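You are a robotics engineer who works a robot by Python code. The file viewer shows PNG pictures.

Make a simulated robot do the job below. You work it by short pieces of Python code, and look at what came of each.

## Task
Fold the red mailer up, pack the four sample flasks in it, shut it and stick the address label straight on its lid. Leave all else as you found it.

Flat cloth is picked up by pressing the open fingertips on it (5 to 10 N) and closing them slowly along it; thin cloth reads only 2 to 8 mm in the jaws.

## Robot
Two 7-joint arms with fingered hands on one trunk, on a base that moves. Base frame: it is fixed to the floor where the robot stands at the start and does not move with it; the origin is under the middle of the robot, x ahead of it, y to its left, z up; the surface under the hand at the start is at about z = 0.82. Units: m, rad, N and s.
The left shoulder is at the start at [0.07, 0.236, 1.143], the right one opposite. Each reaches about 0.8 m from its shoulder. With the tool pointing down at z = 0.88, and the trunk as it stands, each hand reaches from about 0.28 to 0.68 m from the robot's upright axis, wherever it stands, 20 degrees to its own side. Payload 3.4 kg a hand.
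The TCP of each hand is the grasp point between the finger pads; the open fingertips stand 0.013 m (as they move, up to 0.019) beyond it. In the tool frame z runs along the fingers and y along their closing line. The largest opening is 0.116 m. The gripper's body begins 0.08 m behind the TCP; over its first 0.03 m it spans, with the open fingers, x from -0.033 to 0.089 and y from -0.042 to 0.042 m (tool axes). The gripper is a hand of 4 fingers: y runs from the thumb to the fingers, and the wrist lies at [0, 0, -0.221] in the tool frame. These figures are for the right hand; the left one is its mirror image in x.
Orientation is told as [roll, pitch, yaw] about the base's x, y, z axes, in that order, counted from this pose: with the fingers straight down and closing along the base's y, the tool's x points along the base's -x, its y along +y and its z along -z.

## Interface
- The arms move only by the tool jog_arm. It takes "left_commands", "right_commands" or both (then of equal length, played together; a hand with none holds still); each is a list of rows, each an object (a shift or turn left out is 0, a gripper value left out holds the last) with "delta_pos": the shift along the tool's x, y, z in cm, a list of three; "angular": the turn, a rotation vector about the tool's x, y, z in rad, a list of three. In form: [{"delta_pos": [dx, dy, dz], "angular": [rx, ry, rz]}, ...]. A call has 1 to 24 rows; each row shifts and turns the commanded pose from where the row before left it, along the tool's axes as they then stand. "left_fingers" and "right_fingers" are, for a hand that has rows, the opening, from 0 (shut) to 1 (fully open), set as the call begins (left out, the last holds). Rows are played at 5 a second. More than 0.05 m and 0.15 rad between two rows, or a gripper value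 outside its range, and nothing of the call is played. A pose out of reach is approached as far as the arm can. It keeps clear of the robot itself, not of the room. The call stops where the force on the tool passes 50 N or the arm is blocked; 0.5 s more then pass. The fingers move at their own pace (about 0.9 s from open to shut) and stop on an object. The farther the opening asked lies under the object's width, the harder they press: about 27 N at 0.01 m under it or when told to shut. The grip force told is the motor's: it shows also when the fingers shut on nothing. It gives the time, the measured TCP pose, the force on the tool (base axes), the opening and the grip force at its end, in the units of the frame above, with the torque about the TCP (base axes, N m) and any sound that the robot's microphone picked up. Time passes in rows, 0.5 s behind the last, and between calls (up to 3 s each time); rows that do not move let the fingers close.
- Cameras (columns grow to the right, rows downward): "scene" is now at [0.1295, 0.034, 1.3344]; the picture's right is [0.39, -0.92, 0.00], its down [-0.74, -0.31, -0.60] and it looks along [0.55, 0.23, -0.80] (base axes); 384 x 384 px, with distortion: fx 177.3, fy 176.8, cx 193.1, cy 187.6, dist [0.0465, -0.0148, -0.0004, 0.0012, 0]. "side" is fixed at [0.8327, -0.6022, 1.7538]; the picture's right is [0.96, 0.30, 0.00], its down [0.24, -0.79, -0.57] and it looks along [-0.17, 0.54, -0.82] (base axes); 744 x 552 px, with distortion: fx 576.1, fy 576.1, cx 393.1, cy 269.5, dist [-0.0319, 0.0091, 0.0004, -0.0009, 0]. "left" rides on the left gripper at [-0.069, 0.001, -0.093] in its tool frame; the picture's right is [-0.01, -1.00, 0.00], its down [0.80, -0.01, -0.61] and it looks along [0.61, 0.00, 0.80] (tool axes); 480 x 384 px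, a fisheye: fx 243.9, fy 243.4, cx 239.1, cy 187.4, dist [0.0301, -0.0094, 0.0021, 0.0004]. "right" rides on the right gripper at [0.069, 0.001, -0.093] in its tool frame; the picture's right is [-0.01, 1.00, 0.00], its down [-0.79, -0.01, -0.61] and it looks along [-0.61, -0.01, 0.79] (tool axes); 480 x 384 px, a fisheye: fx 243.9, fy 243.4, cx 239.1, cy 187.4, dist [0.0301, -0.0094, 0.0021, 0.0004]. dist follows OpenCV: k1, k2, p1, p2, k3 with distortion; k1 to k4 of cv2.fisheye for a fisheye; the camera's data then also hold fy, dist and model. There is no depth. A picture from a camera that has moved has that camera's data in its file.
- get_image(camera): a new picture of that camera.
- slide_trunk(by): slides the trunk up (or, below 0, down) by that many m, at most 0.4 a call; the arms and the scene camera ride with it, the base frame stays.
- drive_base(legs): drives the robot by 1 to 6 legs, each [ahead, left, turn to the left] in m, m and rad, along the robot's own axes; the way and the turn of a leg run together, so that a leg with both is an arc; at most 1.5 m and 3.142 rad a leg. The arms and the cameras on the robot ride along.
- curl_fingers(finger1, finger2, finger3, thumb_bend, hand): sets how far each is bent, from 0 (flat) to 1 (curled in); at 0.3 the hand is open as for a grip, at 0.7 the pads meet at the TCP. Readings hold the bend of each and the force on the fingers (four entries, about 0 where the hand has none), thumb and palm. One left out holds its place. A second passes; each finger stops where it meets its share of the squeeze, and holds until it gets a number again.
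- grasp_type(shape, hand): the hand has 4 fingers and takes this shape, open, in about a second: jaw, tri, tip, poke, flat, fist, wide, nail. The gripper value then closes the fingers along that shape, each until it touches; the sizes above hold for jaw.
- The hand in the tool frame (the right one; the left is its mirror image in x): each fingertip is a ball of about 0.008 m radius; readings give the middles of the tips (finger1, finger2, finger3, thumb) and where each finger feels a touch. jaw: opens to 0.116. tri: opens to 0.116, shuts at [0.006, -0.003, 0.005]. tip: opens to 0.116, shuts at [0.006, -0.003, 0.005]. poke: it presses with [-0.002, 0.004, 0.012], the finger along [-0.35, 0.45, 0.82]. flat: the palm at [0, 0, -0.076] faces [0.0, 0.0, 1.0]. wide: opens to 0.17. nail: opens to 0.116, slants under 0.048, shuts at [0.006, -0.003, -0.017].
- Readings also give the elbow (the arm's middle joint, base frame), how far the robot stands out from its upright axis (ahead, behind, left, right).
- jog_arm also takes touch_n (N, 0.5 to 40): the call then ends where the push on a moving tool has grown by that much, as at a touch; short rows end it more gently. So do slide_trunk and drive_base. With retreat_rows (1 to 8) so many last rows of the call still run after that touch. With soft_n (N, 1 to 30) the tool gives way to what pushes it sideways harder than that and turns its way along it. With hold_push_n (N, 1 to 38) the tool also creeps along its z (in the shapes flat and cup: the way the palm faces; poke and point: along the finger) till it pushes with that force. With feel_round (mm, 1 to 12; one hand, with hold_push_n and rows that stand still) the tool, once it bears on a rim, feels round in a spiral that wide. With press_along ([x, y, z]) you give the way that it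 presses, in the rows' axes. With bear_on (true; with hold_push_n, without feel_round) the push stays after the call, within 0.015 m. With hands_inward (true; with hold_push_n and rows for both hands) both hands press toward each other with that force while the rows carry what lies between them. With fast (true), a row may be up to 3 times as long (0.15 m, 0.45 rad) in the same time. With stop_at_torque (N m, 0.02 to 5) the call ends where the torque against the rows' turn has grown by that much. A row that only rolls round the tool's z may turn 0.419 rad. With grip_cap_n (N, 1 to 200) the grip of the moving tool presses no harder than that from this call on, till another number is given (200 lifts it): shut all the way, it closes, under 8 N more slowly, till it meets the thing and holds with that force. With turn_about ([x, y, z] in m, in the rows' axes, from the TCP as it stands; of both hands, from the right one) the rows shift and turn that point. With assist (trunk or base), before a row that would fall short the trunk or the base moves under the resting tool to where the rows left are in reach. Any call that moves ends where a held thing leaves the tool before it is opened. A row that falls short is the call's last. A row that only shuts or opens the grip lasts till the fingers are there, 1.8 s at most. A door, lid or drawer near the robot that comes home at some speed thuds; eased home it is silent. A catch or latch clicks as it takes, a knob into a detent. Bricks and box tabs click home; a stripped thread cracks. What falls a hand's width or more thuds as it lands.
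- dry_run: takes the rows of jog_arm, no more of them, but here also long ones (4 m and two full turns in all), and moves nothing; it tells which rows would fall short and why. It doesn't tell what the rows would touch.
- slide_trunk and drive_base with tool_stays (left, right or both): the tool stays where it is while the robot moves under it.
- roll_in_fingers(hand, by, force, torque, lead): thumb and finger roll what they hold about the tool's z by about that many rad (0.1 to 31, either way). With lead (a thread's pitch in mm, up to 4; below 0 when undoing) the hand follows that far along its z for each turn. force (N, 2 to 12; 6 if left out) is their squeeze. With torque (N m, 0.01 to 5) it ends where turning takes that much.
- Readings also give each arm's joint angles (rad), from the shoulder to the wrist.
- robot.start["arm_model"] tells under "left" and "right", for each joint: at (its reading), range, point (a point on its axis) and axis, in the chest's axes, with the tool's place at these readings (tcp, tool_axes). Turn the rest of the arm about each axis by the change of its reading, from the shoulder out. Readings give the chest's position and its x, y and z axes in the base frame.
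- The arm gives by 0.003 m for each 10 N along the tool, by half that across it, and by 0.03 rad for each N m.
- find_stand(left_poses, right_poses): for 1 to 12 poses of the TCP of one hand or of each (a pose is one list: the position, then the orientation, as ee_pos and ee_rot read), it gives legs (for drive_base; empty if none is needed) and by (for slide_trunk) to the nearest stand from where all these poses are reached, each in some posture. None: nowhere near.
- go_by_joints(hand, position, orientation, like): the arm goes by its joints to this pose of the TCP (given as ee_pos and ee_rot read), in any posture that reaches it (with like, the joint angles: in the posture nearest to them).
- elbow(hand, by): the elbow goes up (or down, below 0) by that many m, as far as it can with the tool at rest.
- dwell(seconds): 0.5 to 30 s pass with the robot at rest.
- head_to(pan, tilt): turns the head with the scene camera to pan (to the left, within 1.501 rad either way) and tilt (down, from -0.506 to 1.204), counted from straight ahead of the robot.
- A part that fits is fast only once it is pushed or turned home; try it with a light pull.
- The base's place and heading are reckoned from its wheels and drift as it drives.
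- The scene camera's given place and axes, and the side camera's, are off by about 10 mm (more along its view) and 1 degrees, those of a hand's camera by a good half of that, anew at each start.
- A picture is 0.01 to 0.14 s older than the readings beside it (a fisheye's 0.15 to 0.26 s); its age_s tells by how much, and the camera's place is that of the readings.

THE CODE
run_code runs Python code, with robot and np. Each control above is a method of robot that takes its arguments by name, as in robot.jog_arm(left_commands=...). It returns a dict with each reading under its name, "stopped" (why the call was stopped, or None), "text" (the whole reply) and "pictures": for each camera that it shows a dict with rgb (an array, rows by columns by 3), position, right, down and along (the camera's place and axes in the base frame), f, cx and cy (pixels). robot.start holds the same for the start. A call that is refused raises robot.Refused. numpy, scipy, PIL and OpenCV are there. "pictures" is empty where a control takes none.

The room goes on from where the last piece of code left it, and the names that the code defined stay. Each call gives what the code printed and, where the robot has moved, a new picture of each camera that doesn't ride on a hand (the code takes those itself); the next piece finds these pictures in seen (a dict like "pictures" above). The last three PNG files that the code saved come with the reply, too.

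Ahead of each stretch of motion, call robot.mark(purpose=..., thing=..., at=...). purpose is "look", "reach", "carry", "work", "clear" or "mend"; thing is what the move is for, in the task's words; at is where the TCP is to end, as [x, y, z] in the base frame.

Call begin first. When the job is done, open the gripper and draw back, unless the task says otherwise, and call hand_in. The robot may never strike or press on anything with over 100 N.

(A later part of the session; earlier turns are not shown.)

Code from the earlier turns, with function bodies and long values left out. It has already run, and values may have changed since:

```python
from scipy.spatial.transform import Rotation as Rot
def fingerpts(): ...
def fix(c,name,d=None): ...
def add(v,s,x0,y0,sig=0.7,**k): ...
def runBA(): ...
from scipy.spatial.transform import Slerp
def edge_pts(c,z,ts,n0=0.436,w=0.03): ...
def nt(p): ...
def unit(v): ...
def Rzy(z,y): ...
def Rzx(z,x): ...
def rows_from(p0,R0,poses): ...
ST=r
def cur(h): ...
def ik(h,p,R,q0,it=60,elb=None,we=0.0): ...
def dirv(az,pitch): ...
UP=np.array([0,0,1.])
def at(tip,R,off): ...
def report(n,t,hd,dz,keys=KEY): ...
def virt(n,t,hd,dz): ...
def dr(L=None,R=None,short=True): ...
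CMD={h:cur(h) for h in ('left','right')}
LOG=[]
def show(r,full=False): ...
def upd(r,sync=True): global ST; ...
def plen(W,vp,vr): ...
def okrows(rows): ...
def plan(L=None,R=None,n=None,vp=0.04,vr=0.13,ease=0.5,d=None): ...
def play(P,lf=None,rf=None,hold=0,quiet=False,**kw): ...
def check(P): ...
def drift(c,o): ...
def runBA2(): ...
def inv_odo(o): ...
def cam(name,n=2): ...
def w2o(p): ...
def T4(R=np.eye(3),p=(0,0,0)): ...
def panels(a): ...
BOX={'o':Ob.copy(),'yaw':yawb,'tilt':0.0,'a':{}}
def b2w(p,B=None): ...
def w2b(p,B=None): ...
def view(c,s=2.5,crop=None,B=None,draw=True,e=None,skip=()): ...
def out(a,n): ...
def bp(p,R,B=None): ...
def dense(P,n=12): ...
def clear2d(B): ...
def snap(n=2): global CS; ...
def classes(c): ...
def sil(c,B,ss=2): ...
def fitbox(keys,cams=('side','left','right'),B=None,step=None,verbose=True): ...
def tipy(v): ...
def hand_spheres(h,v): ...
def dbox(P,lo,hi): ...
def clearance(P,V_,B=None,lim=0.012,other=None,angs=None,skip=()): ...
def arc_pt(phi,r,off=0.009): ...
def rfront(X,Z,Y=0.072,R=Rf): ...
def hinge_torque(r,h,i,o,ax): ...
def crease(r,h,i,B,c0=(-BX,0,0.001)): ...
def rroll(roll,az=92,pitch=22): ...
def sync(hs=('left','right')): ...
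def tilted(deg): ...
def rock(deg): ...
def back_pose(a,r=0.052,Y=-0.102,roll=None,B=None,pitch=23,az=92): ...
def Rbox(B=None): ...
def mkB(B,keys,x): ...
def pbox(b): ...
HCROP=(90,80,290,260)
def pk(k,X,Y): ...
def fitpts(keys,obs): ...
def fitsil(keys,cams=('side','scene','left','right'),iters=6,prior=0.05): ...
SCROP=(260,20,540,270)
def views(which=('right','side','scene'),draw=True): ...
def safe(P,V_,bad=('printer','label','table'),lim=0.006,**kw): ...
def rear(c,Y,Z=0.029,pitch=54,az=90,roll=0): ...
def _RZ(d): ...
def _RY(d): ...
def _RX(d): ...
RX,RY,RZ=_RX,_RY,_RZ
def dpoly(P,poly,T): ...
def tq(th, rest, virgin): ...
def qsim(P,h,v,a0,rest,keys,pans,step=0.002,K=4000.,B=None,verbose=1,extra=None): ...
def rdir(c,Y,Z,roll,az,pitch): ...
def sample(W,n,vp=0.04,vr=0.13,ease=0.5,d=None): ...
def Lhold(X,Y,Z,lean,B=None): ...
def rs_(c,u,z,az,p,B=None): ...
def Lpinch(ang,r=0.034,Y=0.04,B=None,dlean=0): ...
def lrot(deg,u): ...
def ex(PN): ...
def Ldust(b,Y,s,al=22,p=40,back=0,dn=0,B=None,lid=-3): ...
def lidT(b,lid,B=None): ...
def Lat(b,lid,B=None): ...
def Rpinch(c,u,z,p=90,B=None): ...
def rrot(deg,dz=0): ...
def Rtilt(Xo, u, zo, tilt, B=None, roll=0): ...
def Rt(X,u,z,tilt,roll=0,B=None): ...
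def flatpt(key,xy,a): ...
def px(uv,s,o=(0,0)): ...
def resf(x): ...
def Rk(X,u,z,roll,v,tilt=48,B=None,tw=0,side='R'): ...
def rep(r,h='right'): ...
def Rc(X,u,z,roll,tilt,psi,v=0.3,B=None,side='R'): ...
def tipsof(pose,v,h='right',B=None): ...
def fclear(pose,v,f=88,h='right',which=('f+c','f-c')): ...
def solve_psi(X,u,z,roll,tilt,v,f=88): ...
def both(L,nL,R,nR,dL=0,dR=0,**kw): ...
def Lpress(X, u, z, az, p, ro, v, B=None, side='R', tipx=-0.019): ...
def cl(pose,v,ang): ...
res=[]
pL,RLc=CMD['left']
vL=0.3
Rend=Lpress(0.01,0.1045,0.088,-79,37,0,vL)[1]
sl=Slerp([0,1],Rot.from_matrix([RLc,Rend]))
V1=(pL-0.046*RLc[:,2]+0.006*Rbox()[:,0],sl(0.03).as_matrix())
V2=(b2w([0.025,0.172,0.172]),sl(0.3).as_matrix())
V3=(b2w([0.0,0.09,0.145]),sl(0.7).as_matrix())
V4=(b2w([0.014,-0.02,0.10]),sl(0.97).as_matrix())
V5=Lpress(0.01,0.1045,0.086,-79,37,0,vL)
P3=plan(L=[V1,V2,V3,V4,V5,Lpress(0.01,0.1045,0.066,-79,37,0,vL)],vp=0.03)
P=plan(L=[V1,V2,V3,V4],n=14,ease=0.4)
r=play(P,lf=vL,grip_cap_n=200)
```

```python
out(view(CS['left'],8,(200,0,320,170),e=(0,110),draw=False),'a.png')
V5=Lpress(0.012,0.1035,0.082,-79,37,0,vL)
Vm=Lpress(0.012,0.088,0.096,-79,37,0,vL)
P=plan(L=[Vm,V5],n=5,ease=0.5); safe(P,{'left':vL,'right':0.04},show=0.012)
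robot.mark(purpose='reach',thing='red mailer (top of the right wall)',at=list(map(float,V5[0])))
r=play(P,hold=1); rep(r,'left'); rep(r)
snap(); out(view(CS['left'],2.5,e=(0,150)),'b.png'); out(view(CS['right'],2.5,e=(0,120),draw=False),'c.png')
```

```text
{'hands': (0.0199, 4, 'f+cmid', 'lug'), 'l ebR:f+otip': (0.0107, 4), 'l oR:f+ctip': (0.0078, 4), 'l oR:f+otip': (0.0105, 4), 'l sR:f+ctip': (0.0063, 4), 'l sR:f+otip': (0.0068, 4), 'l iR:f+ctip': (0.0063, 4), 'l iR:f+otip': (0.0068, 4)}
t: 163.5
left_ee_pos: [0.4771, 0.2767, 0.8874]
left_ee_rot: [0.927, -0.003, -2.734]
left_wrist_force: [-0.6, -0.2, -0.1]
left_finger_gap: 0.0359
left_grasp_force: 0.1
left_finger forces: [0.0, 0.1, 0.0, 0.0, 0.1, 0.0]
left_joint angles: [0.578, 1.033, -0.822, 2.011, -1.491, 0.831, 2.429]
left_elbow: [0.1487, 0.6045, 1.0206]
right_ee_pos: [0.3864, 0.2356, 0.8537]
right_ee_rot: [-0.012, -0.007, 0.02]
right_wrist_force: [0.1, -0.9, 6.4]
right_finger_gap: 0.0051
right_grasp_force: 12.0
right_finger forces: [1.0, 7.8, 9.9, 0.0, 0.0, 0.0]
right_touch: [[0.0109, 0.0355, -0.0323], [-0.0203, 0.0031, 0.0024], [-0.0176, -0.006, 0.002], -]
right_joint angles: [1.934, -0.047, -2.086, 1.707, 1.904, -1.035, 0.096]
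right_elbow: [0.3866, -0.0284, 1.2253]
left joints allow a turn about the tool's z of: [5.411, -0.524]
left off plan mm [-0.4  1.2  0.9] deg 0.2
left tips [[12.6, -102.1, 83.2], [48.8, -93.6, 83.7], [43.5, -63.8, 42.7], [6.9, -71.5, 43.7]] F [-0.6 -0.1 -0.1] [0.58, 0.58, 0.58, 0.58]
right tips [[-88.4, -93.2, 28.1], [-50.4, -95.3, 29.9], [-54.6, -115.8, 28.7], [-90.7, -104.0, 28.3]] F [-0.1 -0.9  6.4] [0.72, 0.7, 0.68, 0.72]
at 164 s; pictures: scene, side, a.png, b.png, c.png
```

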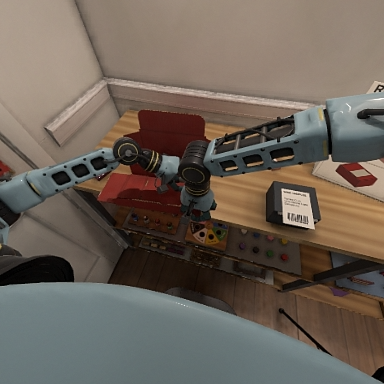

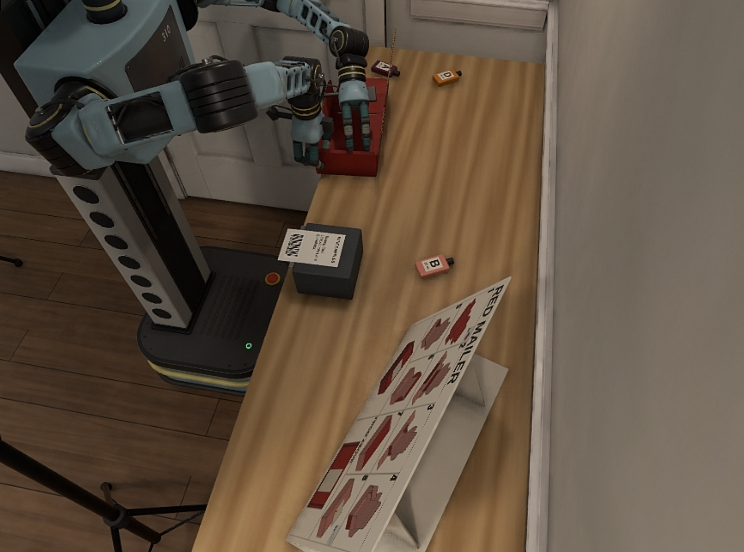

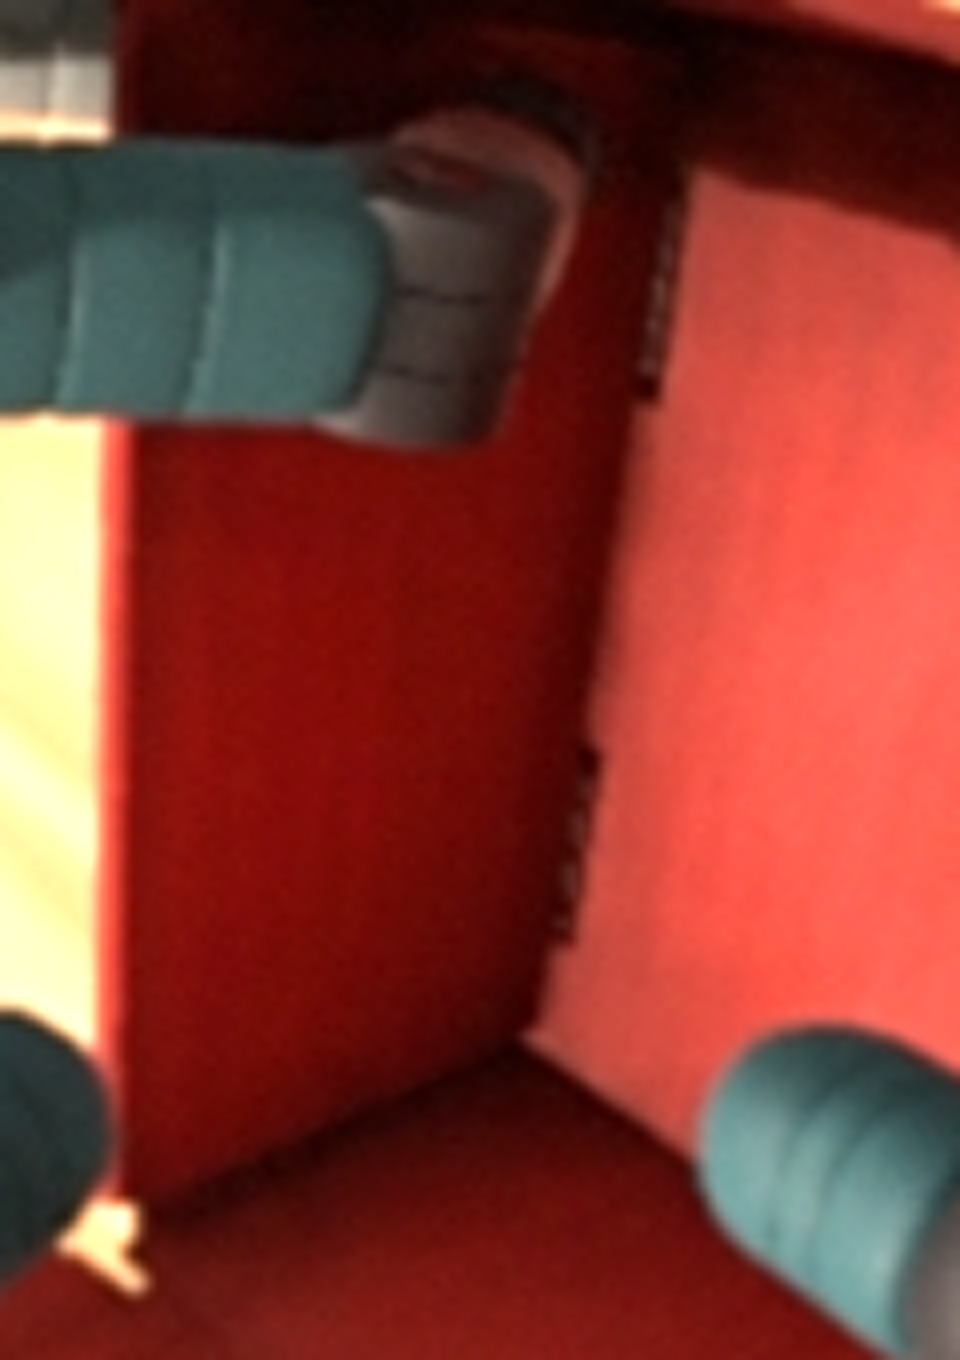

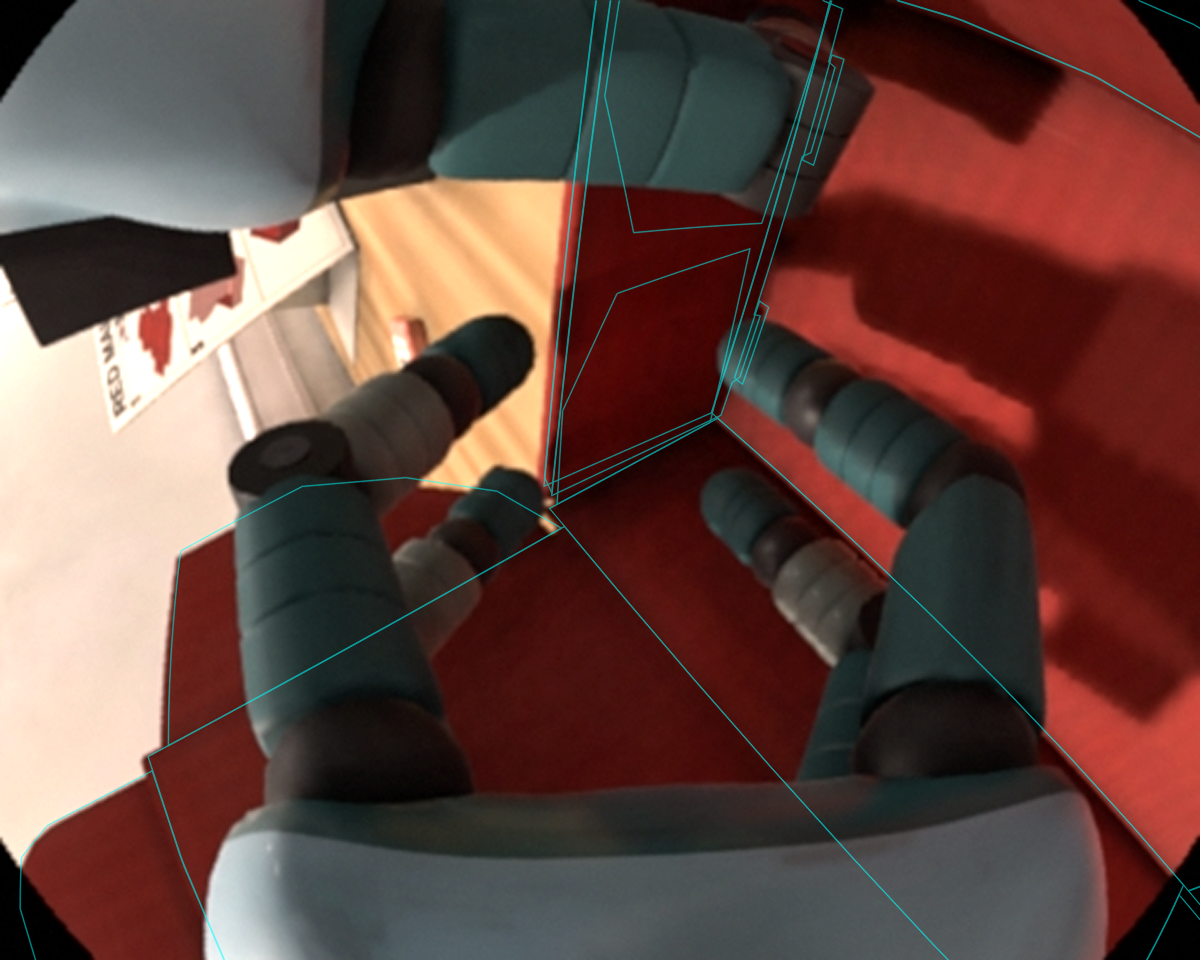

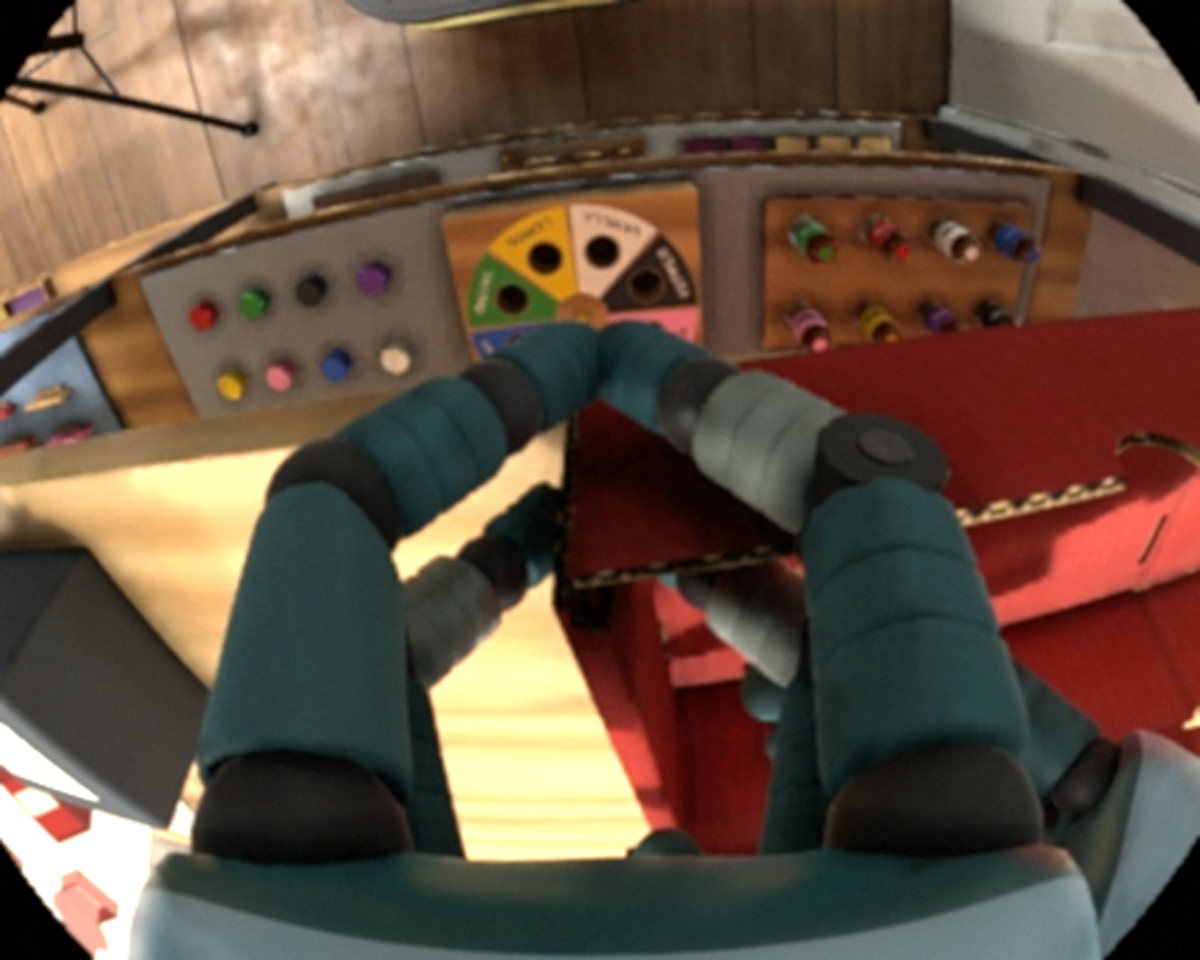

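```python
pl_,Rl_=CMD['left']; dn=(Rl_.T@np.array([0,0,-1.]))
robot.mark(purpose='work',thing='red mailer (press the right wall home)',at=list(map(float,pl_-[0,0,0.012])))
rows=[{'delta_pos':list(map(float,dn*0.4))}]+[{'delta_pos':[0,0,0]}]*4
r=upd(robot.jog_arm(left_commands=rows,hold_push_n=22,press_along=list(map(float,dn))),False); CMD['left']=cur('left')
show(r); rep(r,'left'); rep(r)
snap(); out(view(CS['left'],2.5,e=(0,150),draw=False),'b.png'); out(view(CS['right'],6,(170,110,330,350),e=(0,120),draw=False),'c.png')
```

```text
t: 165.2
left_ee_pos: [0.4773, 0.2772, 0.8708]
left_ee_rot: [0.948, -0.003, -2.739]
left_wrist_force: [-2.1, 3.8, 17.3]
left_mean force: [-1.82, 3.5, 11.69]
left_finger_gap: 0.0381
left_grasp_force: 0.0
left_finger forces: [14.0, 3.7, 0.1, 0.0, 0.0, 0.0]
left_touch: [[-0.0187, 0.028, 0.0088], [0.0143, 0.0303, 0.0139], -, -]
left_joint angles: [0.539, 1.021, -0.827, 1.976, -1.47, 0.796, 2.36]
left_elbow: [0.1463, 0.6033, 1.0119]
right_ee_pos: [0.3878, 0.2348, 0.8547]
right_ee_rot: [-0.012, -0.009, 0.02]
right_wrist_force: [2.5, -3.6, 3.6]
right_mean force: [1.48, -3.39, 4.81]
right_finger_gap: 0.0051
right_grasp_force: 12.0
right_finger forces: [1.1, 7.2, 10.8, 0.0, 0.1, 0.1]
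right_touch: [[0.01, 0.0364, -0.0343], [-0.0196, 0.0039, 0.0017], [-0.0183, -0.0072, 0.0015], -]
right_joint angles: [1.93, -0.045, -2.089, 1.703, 1.902, -1.033, 0.093]
right_elbow: [0.386, -0.0298, 1.2223]
left joints allow a turn about the tool's z of: [5.236, -0.524]
left tips [[12.3, -105.3, 72.4], [49.2, -95.0, 69.1], [44.0, -63.9, 25.8], [7.3, -71.4, 26.8]] F [-1.   3.8 11.7] [0.53, 0.56, 0.58, 0.58]
right tips [[-87.2, -94.2, 29.1], [-49.2, -96.3, 31.0], [-53.4, -116.9, 29.7], [-89.5, -105.1, 29.2]] F [ 0.7 -3.6  4.8] [0.72, 0.7, 0.68, 0.72]
at 165 s; pictures: scene, side, b.png, c.png
```

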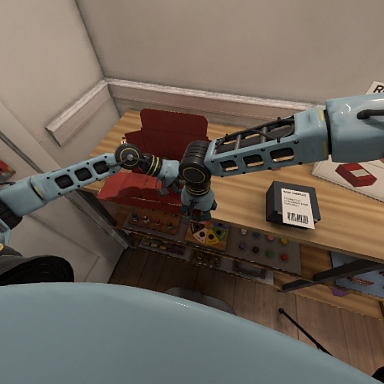

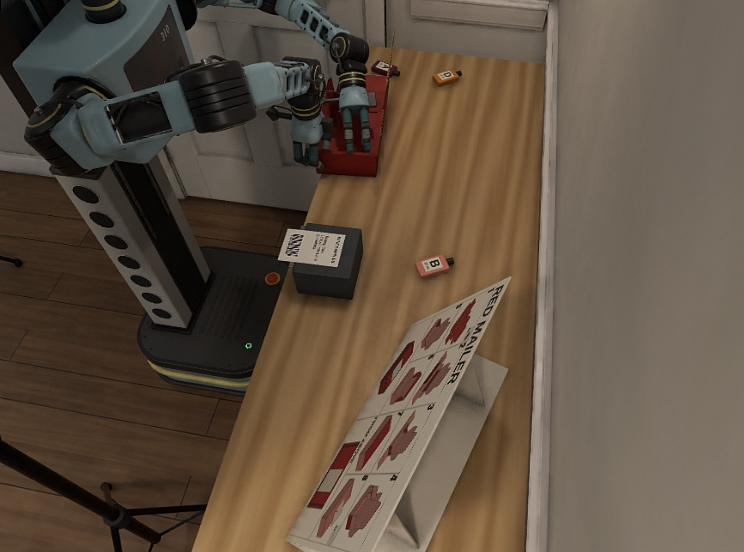

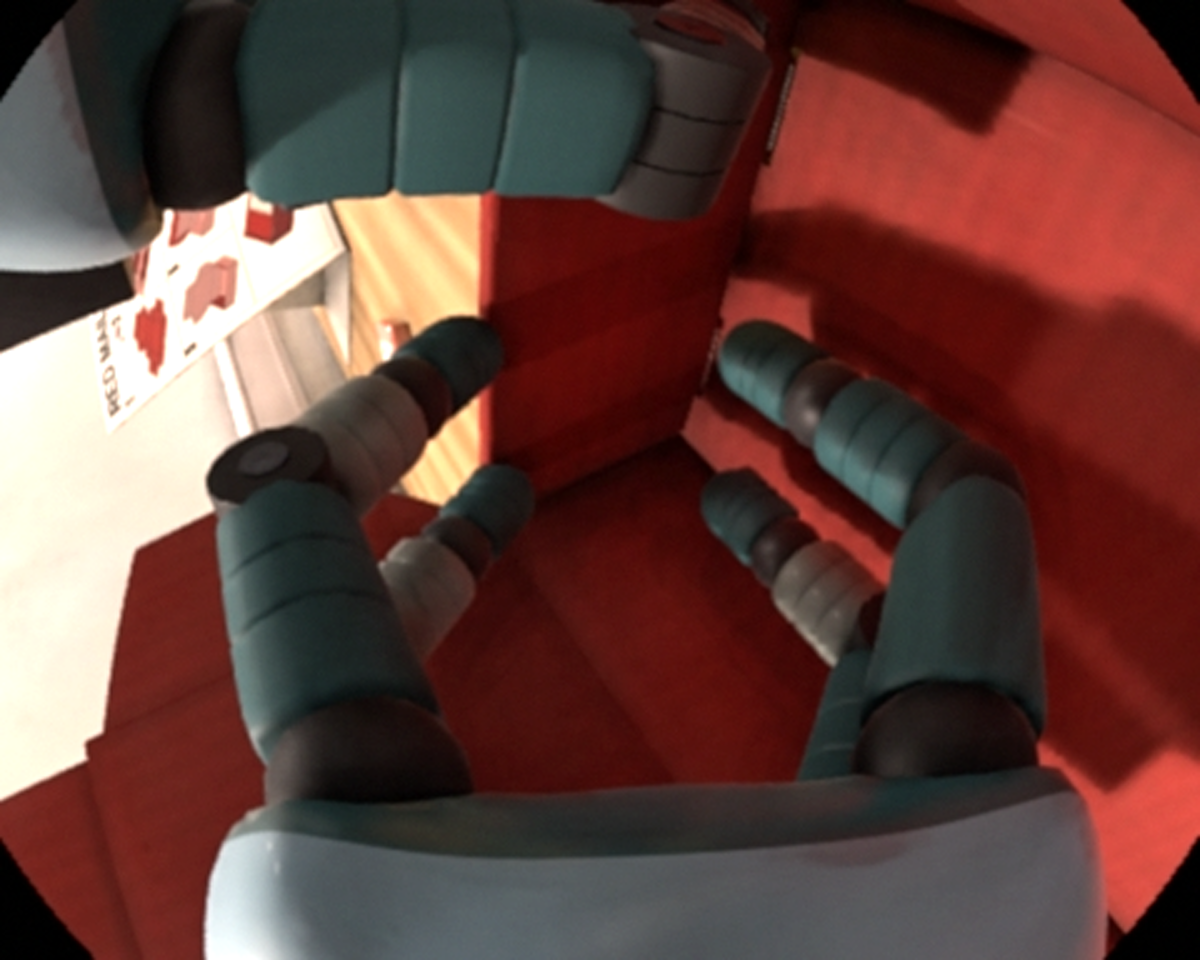

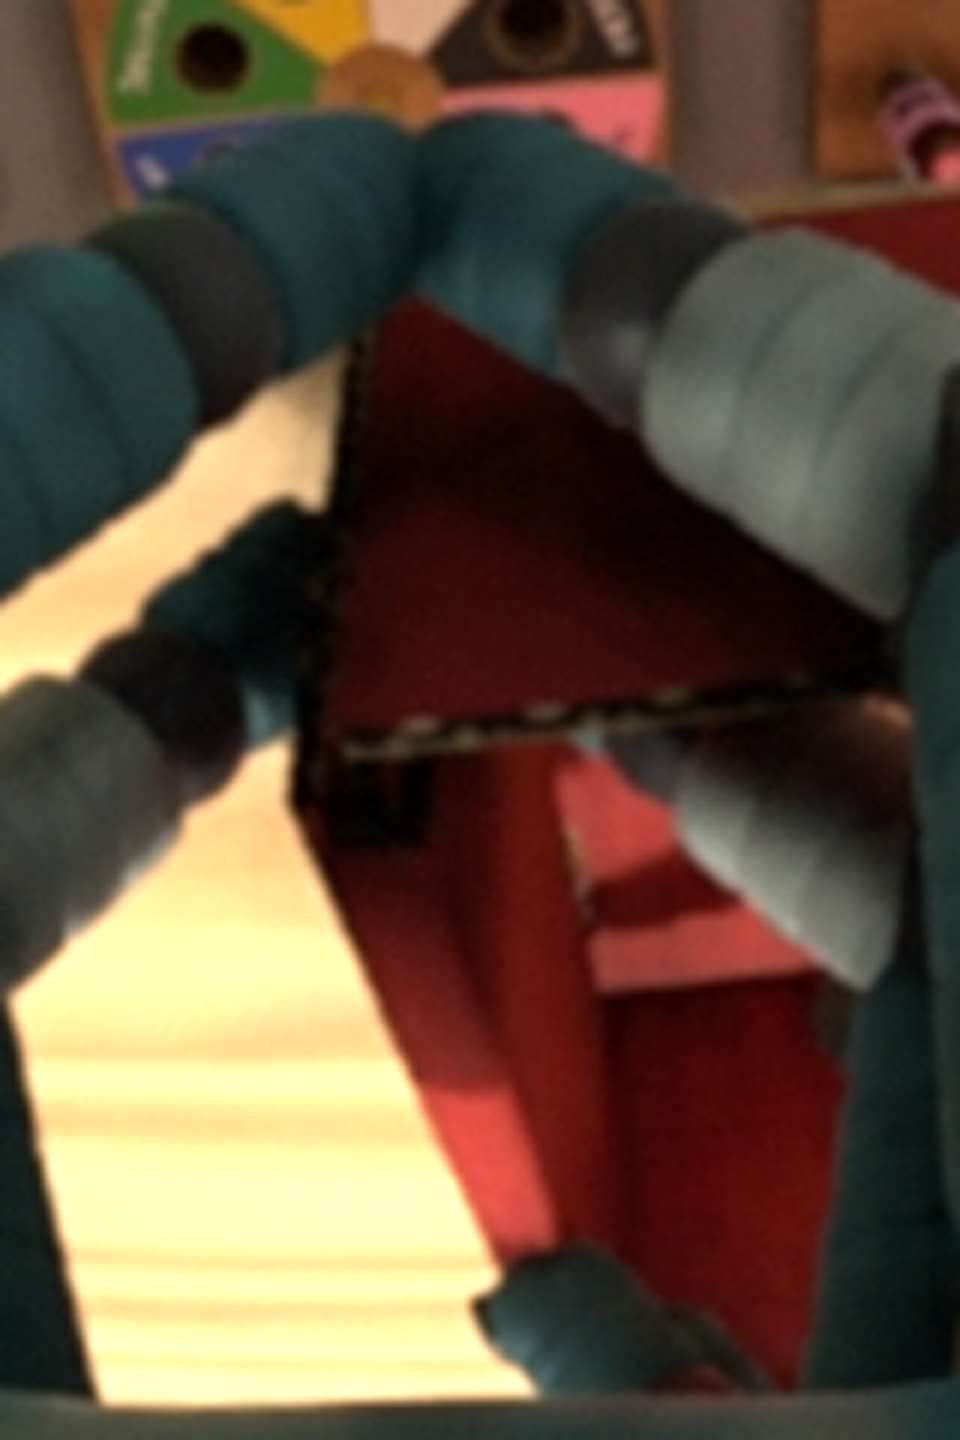

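```python
snap(4)
out(view(CS['left'],10,(260,0,350,180),e=(0,130),draw=False).transpose(1,0,2)[::-1].copy(),'a.png')
out(view(CS['right'],14,(205,205,285,280),e=(0,60),draw=False),'b.png')
out(view(CS['side'],12,(305,135,395,190),e=(0,130),draw=False),'c.png')
print(ST['text'])
```

```text
t: 165.2
left_ee_pos: [0.4773, 0.2772, 0.8708]
left_ee_rot: [0.948, -0.003, -2.739]
left_wrist_force: [-2.1, 3.8, 17.3]
left_mean force: [-1.82, 3.5, 11.69]
left_moment: [-0.56, 0.02, -0.06]
left_finger_gap: 0.0381
left_grasp_force: 0.0
left_shape: jaw
left_bend: [0.53, 0.56, 0.58, 0.58]
left_finger forces: [14.0, 3.7, 0.1, 0.0, 0.0, 0.0]
left_fingertips: [[-0.0195, 0.0323, 0.0049], [0.0187, 0.0277, 0.0041], [0.0194, -0.0258, 0.0037], [-0.018, -0.0247, 0.0037]]
left_touch: [[-0.0187, 0.028, 0.0088], [0.0143, 0.0303, 0.0139], -, -]
left_joint angles: [0.539, 1.021, -0.827, 1.976, -1.47, 0.796, 2.36]
left_elbow: [0.1463, 0.6033, 1.0119]
right_ee_pos: [0.3878, 0.2348, 0.8547]
right_ee_rot: [-0.012, -0.009, 0.02]
right_wrist_force: [2.5, -3.6, 3.6]
right_mean force: [1.48, -3.39, 4.81]
right_moment: [0.02, -0.1, -0.01]
right_finger_gap: 0.0051
right_grasp_force: 12.0
right_shape: jaw
right_bend: [0.72, 0.7, 0.68, 0.72]
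right_finger forces: [1.1, 7.2, 10.8, 0.0, 0.1, 0.1]
right_fingertips: [[0.0189, 0.0035, 0.0036], [-0.0188, 0.0089, 0.002], [-0.0187, -0.0121, 0.0035], [0.019, -0.0076, 0.0036]]
right_touch: [[0.01, 0.0364, -0.0343], [-0.0196, 0.0039, 0.0017], [-0.0183, -0.0072, 0.0015], -]
right_joint angles: [1.93, -0.045, -2.089, 1.703, 1.902, -1.033, 0.093]
right_elbow: [0.386, -0.0298, 1.2223]
left joints allow a turn about the tool's z of: [5.236, -0.524]
trunk travel left (down, up): [-0.649, 0.291]
robot x, y, heading: [0.0325, 0.1302, 0.122]
stands out: [0.491, 0.263, 0.535, 0.297]
chest position: [0.0346, 0.1278, 1.1417]
chest axes: [[0.9924, 0.1229, -0.0002], [-0.1229, 0.9924, -0.001], [0.0, 0.001, 1.0]]
head pan, tilt: [0.25, 0.951]
at 165 s; pictures: a.png, b.png, c.png
```

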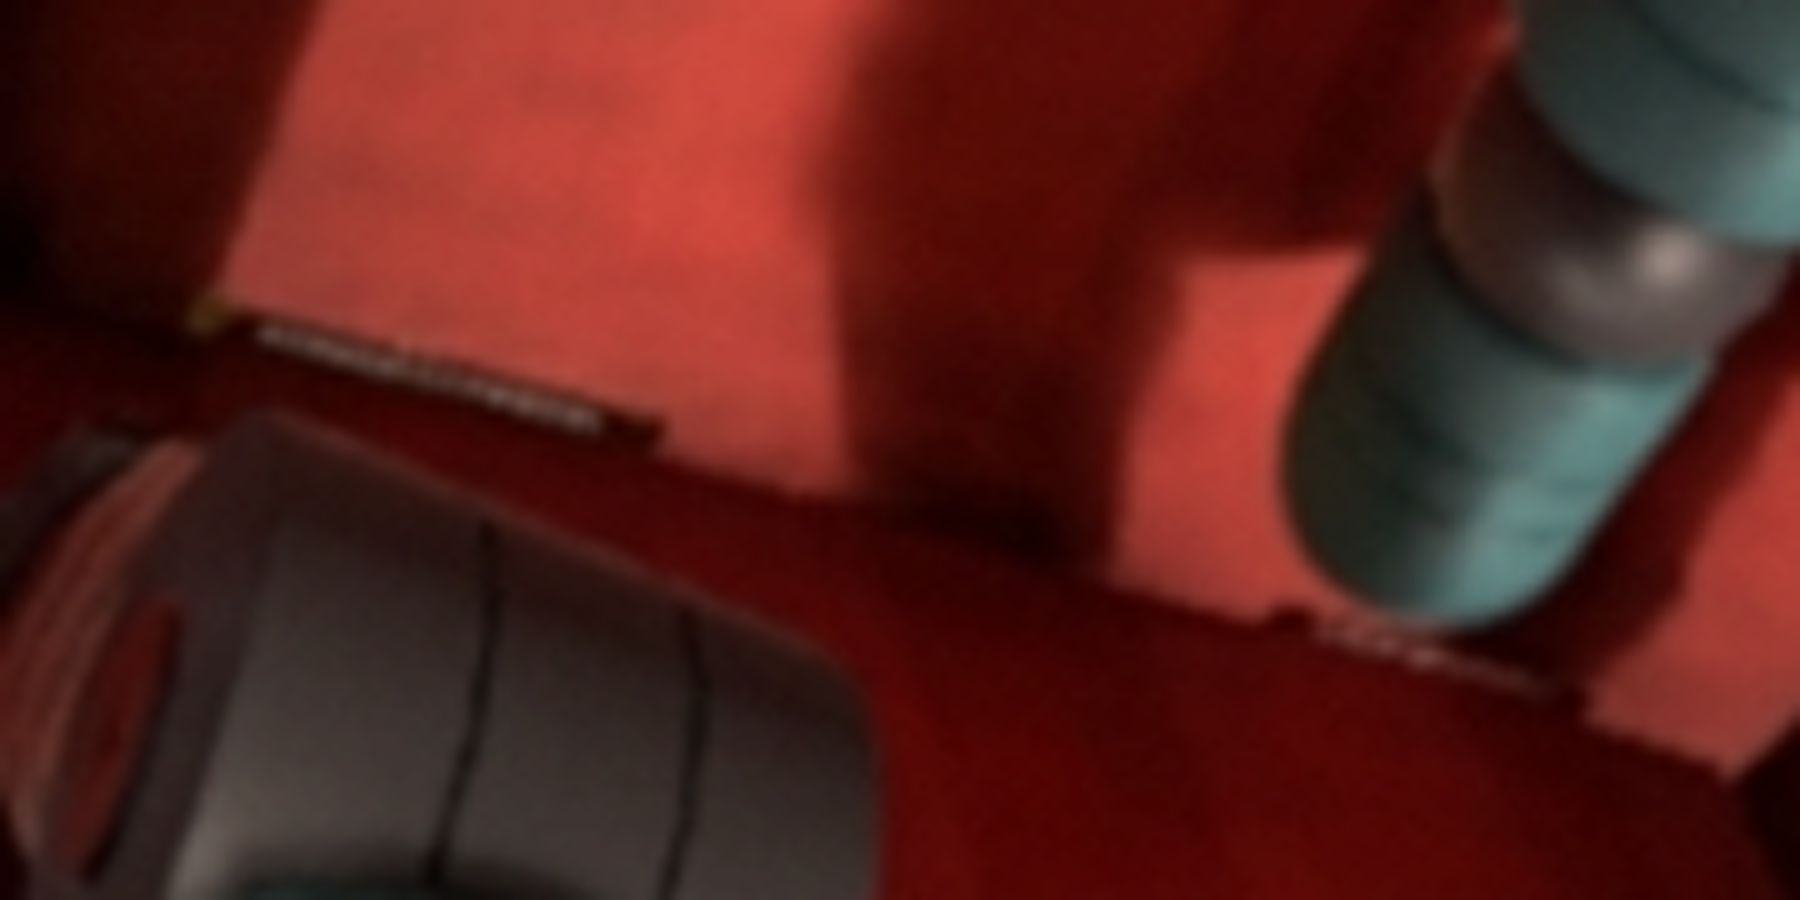

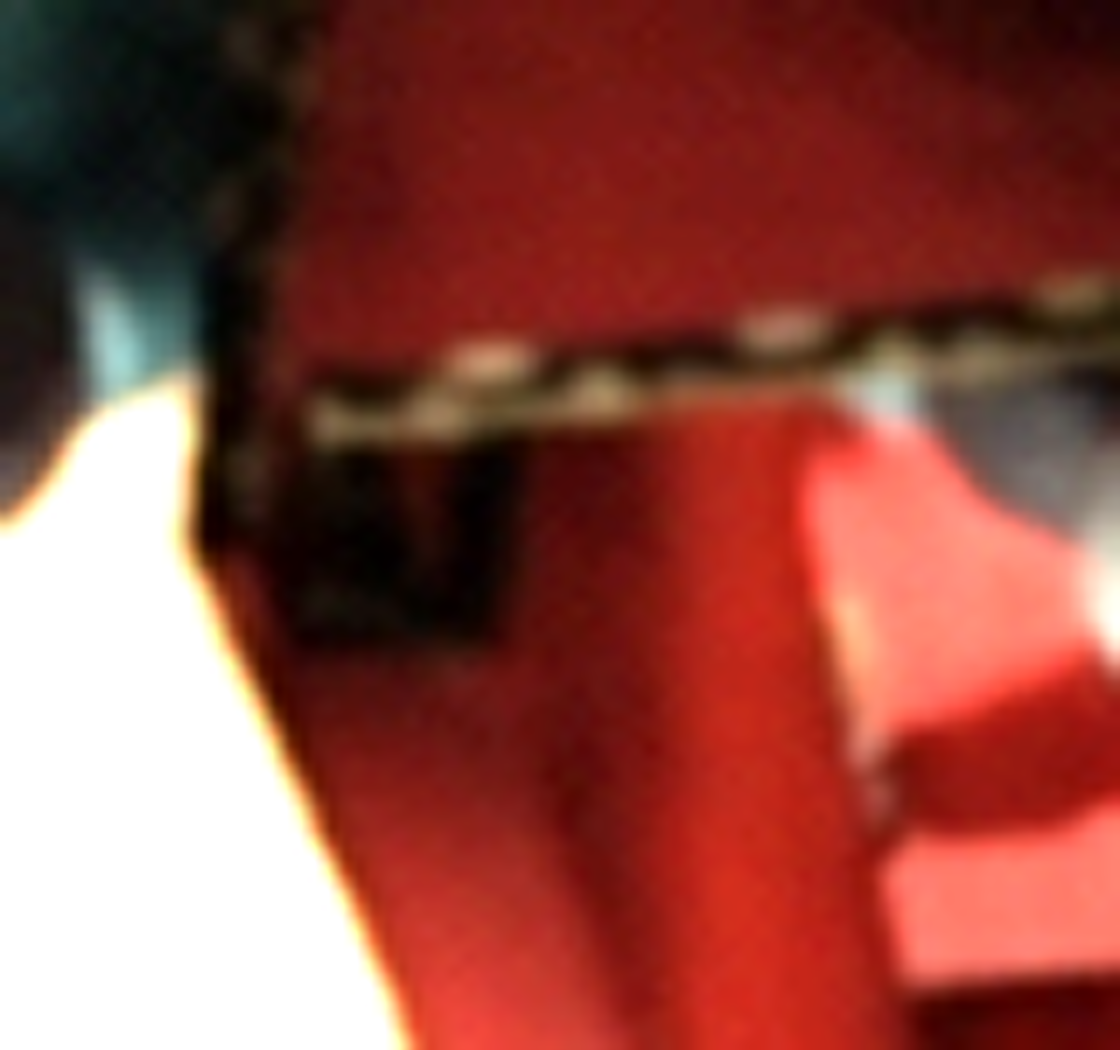

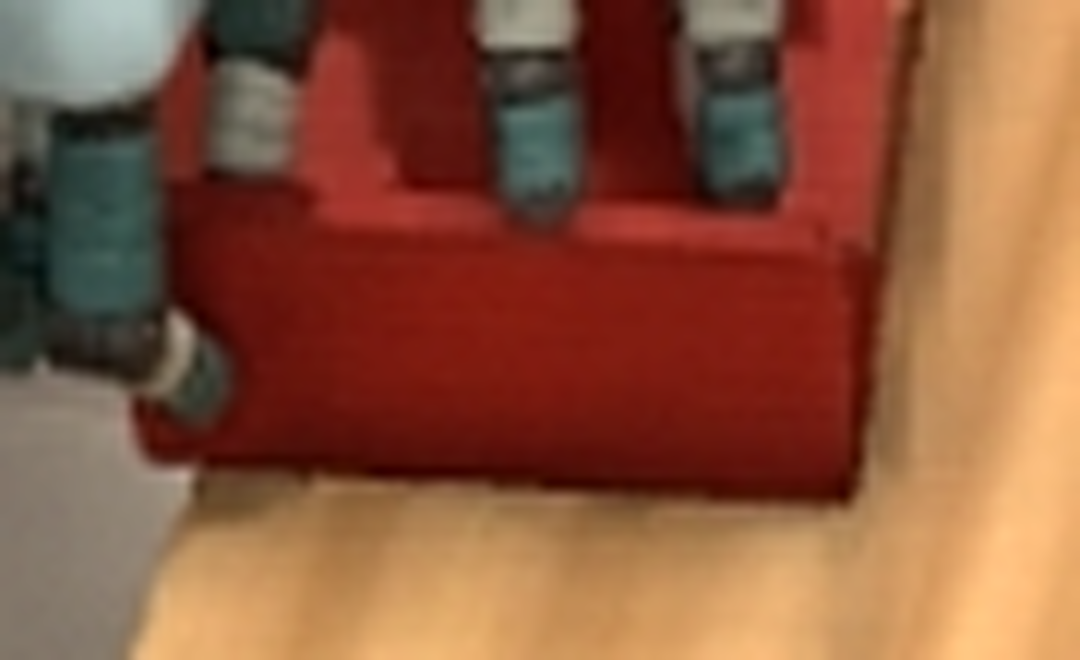

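```python
print([ (x['t'],l) for x in LOG for l in x['text'].split('\n') if any(w in l for w in('click','sound','heard','thud'))])
pl_,Rl_=cur('left'); dn=(Rl_.T@np.array([0,0,-1.])); iy=Rl_.T@Rbox()[:,1]
robot.mark(purpose='work',thing='red mailer (press the right wall home)',at=list(map(float,pl_+0.006*Rbox()[:,1]-[0,0,0.006])))
rows=[{'delta_pos':list(map(float,iy*0.2))}]*3+[{'delta_pos':[0,0,0]}]*4
r=upd(robot.jog_arm(left_commands=rows,hold_push_n=27,press_along=list(map(float,dn))),False); CMD['left']=cur('left')
show(r); rep(r,'left'); rep(r)
snap(3); out(view(CS['left'],10,(260,0,350,180),e=(0,130),draw=False).transpose(1,0,2)[::-1].copy(),'a.png'); out(view(CS['right'],6,(170,110,330,350),e=(0,120),draw=False),'c.png')
```

```text
[]
t: 167.4
left_ee_pos: [0.4752, 0.2844, 0.8676]
left_ee_rot: [0.963, -0.006, -2.737]
left_wrist_force: [-1.4, 1.2, 26.8]
left_mean force: [-1.89, 1.89, 23.36]
left_finger_gap: 0.0372
left_grasp_force: 0.2
left_finger forces: [37.0, 0.0, 0.0, 0.1, 0.0, 0.0]
left_touch: [[-0.0149, 0.0352, 0.0132], -, -, -]
left_joint angles: [0.515, 1.03, -0.815, 1.958, -1.424, 0.785, 2.304]
left_elbow: [0.1424, 0.6066, 1.0145]
right_ee_pos: [0.3875, 0.2353, 0.8546]
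right_ee_rot: [-0.012, -0.009, 0.02]
right_wrist_force: [2.2, -0.8, 2.7]
right_mean force: [1.89, -1.92, 3.51]
right_finger_gap: 0.005
right_grasp_force: 12.2
right_finger forces: [0.5, 7.7, 9.5, 0.1, 0.0, 0.0]
right_touch: [[0.0103, 0.0356, -0.0329], [-0.0193, 0.0042, 0.0024], [-0.0179, -0.0058, 0.0015], -]
right_joint angles: [1.929, -0.049, -2.089, 1.698, 1.904, -1.035, 0.091]
right_elbow: [0.3865, -0.0302, 1.2239]
left joints allow a turn about the tool's z of: [5.236, -0.698]
left tips [[12.0, -97.1, 68.6], [48.3, -86.7, 63.4], [43.4, -56.7, 22.4], [6.8, -64.3, 23.5]] F [-1.4  2.3 23.4] [0.54, 0.58, 0.58, 0.58]
right tips [[-87.4, -93.7, 29.0], [-49.4, -95.8, 30.9], [-53.5, -116.3, 31.0], [-89.7, -104.6, 29.1]] F [ 1.4 -2.3  3.5] [0.72, 0.7, 0.68, 0.72]
at 167 s; pictures: scene, side, a.png, c.png
```

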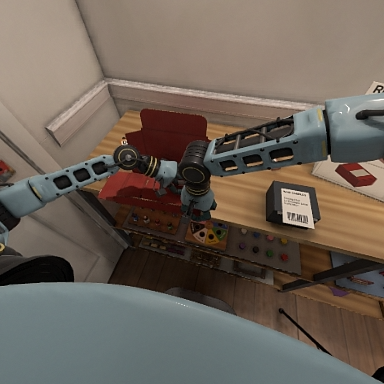

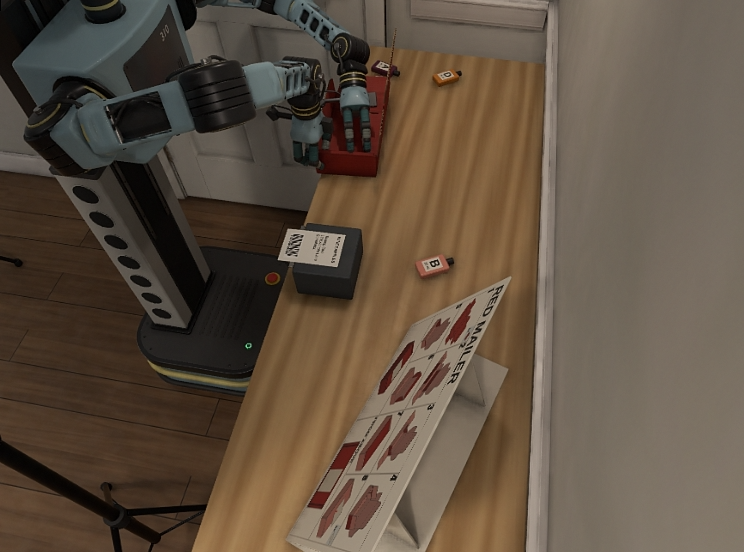

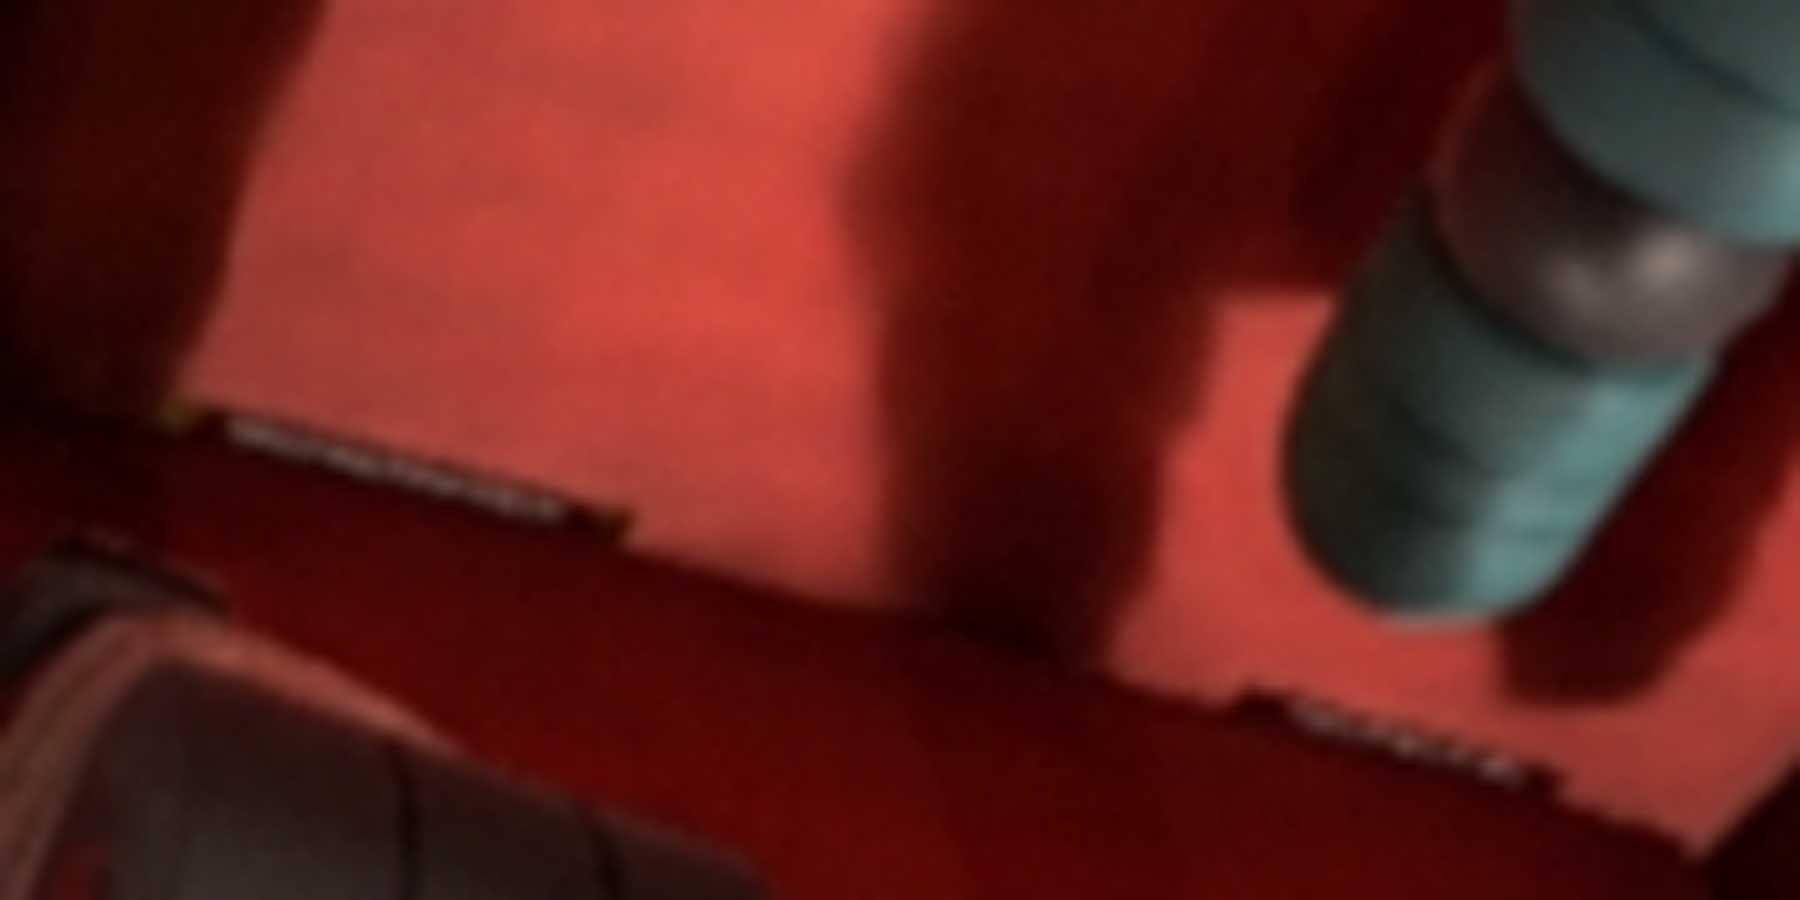

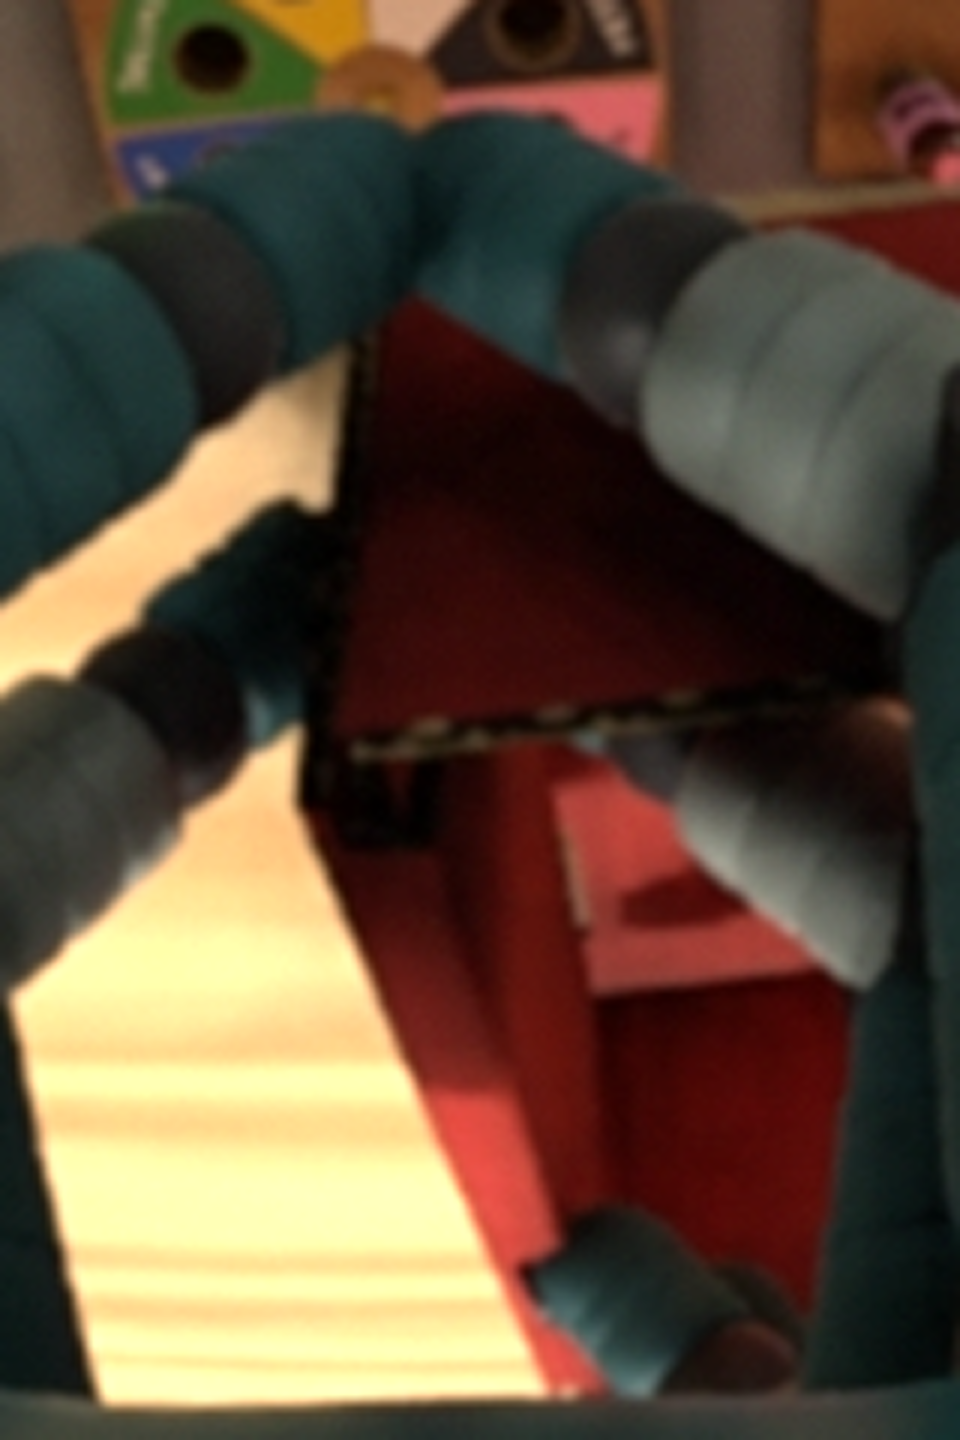

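```python
B_old=mkB(BOX,[],[])
fitsil(['x','y','yaw','b','lid'],cams=('side','scene','left'))
out(view(CS['side'],7,(290,10,450,190),e=(0,150)),'a.png'); out(view(CS['left'],2.5,e=(0,150)),'b.png'); out(view(CS['scene'],7,HCROP,e=(0,200)),'c.png')
```

```text
box n,t [0.473  0.2923] dz 0.0005 yaw rel 4.4 tilt 0.0 roll 0.0 {'f': 86.0, 'efL': 0.0, 'efR': 90.0, 'b': 83.4, 'lid': -2.4, 'ebR': 90.0, 'tuck': 0.0, 'oR': 90.0, 'sR': 76.0, 'iR': 179.0, 'dL': 0.0}
{'side': 74, 'scene': 70, 'left': 24} rms 1.65
at 167 s; pictures: a.png, b.png, c.png
```

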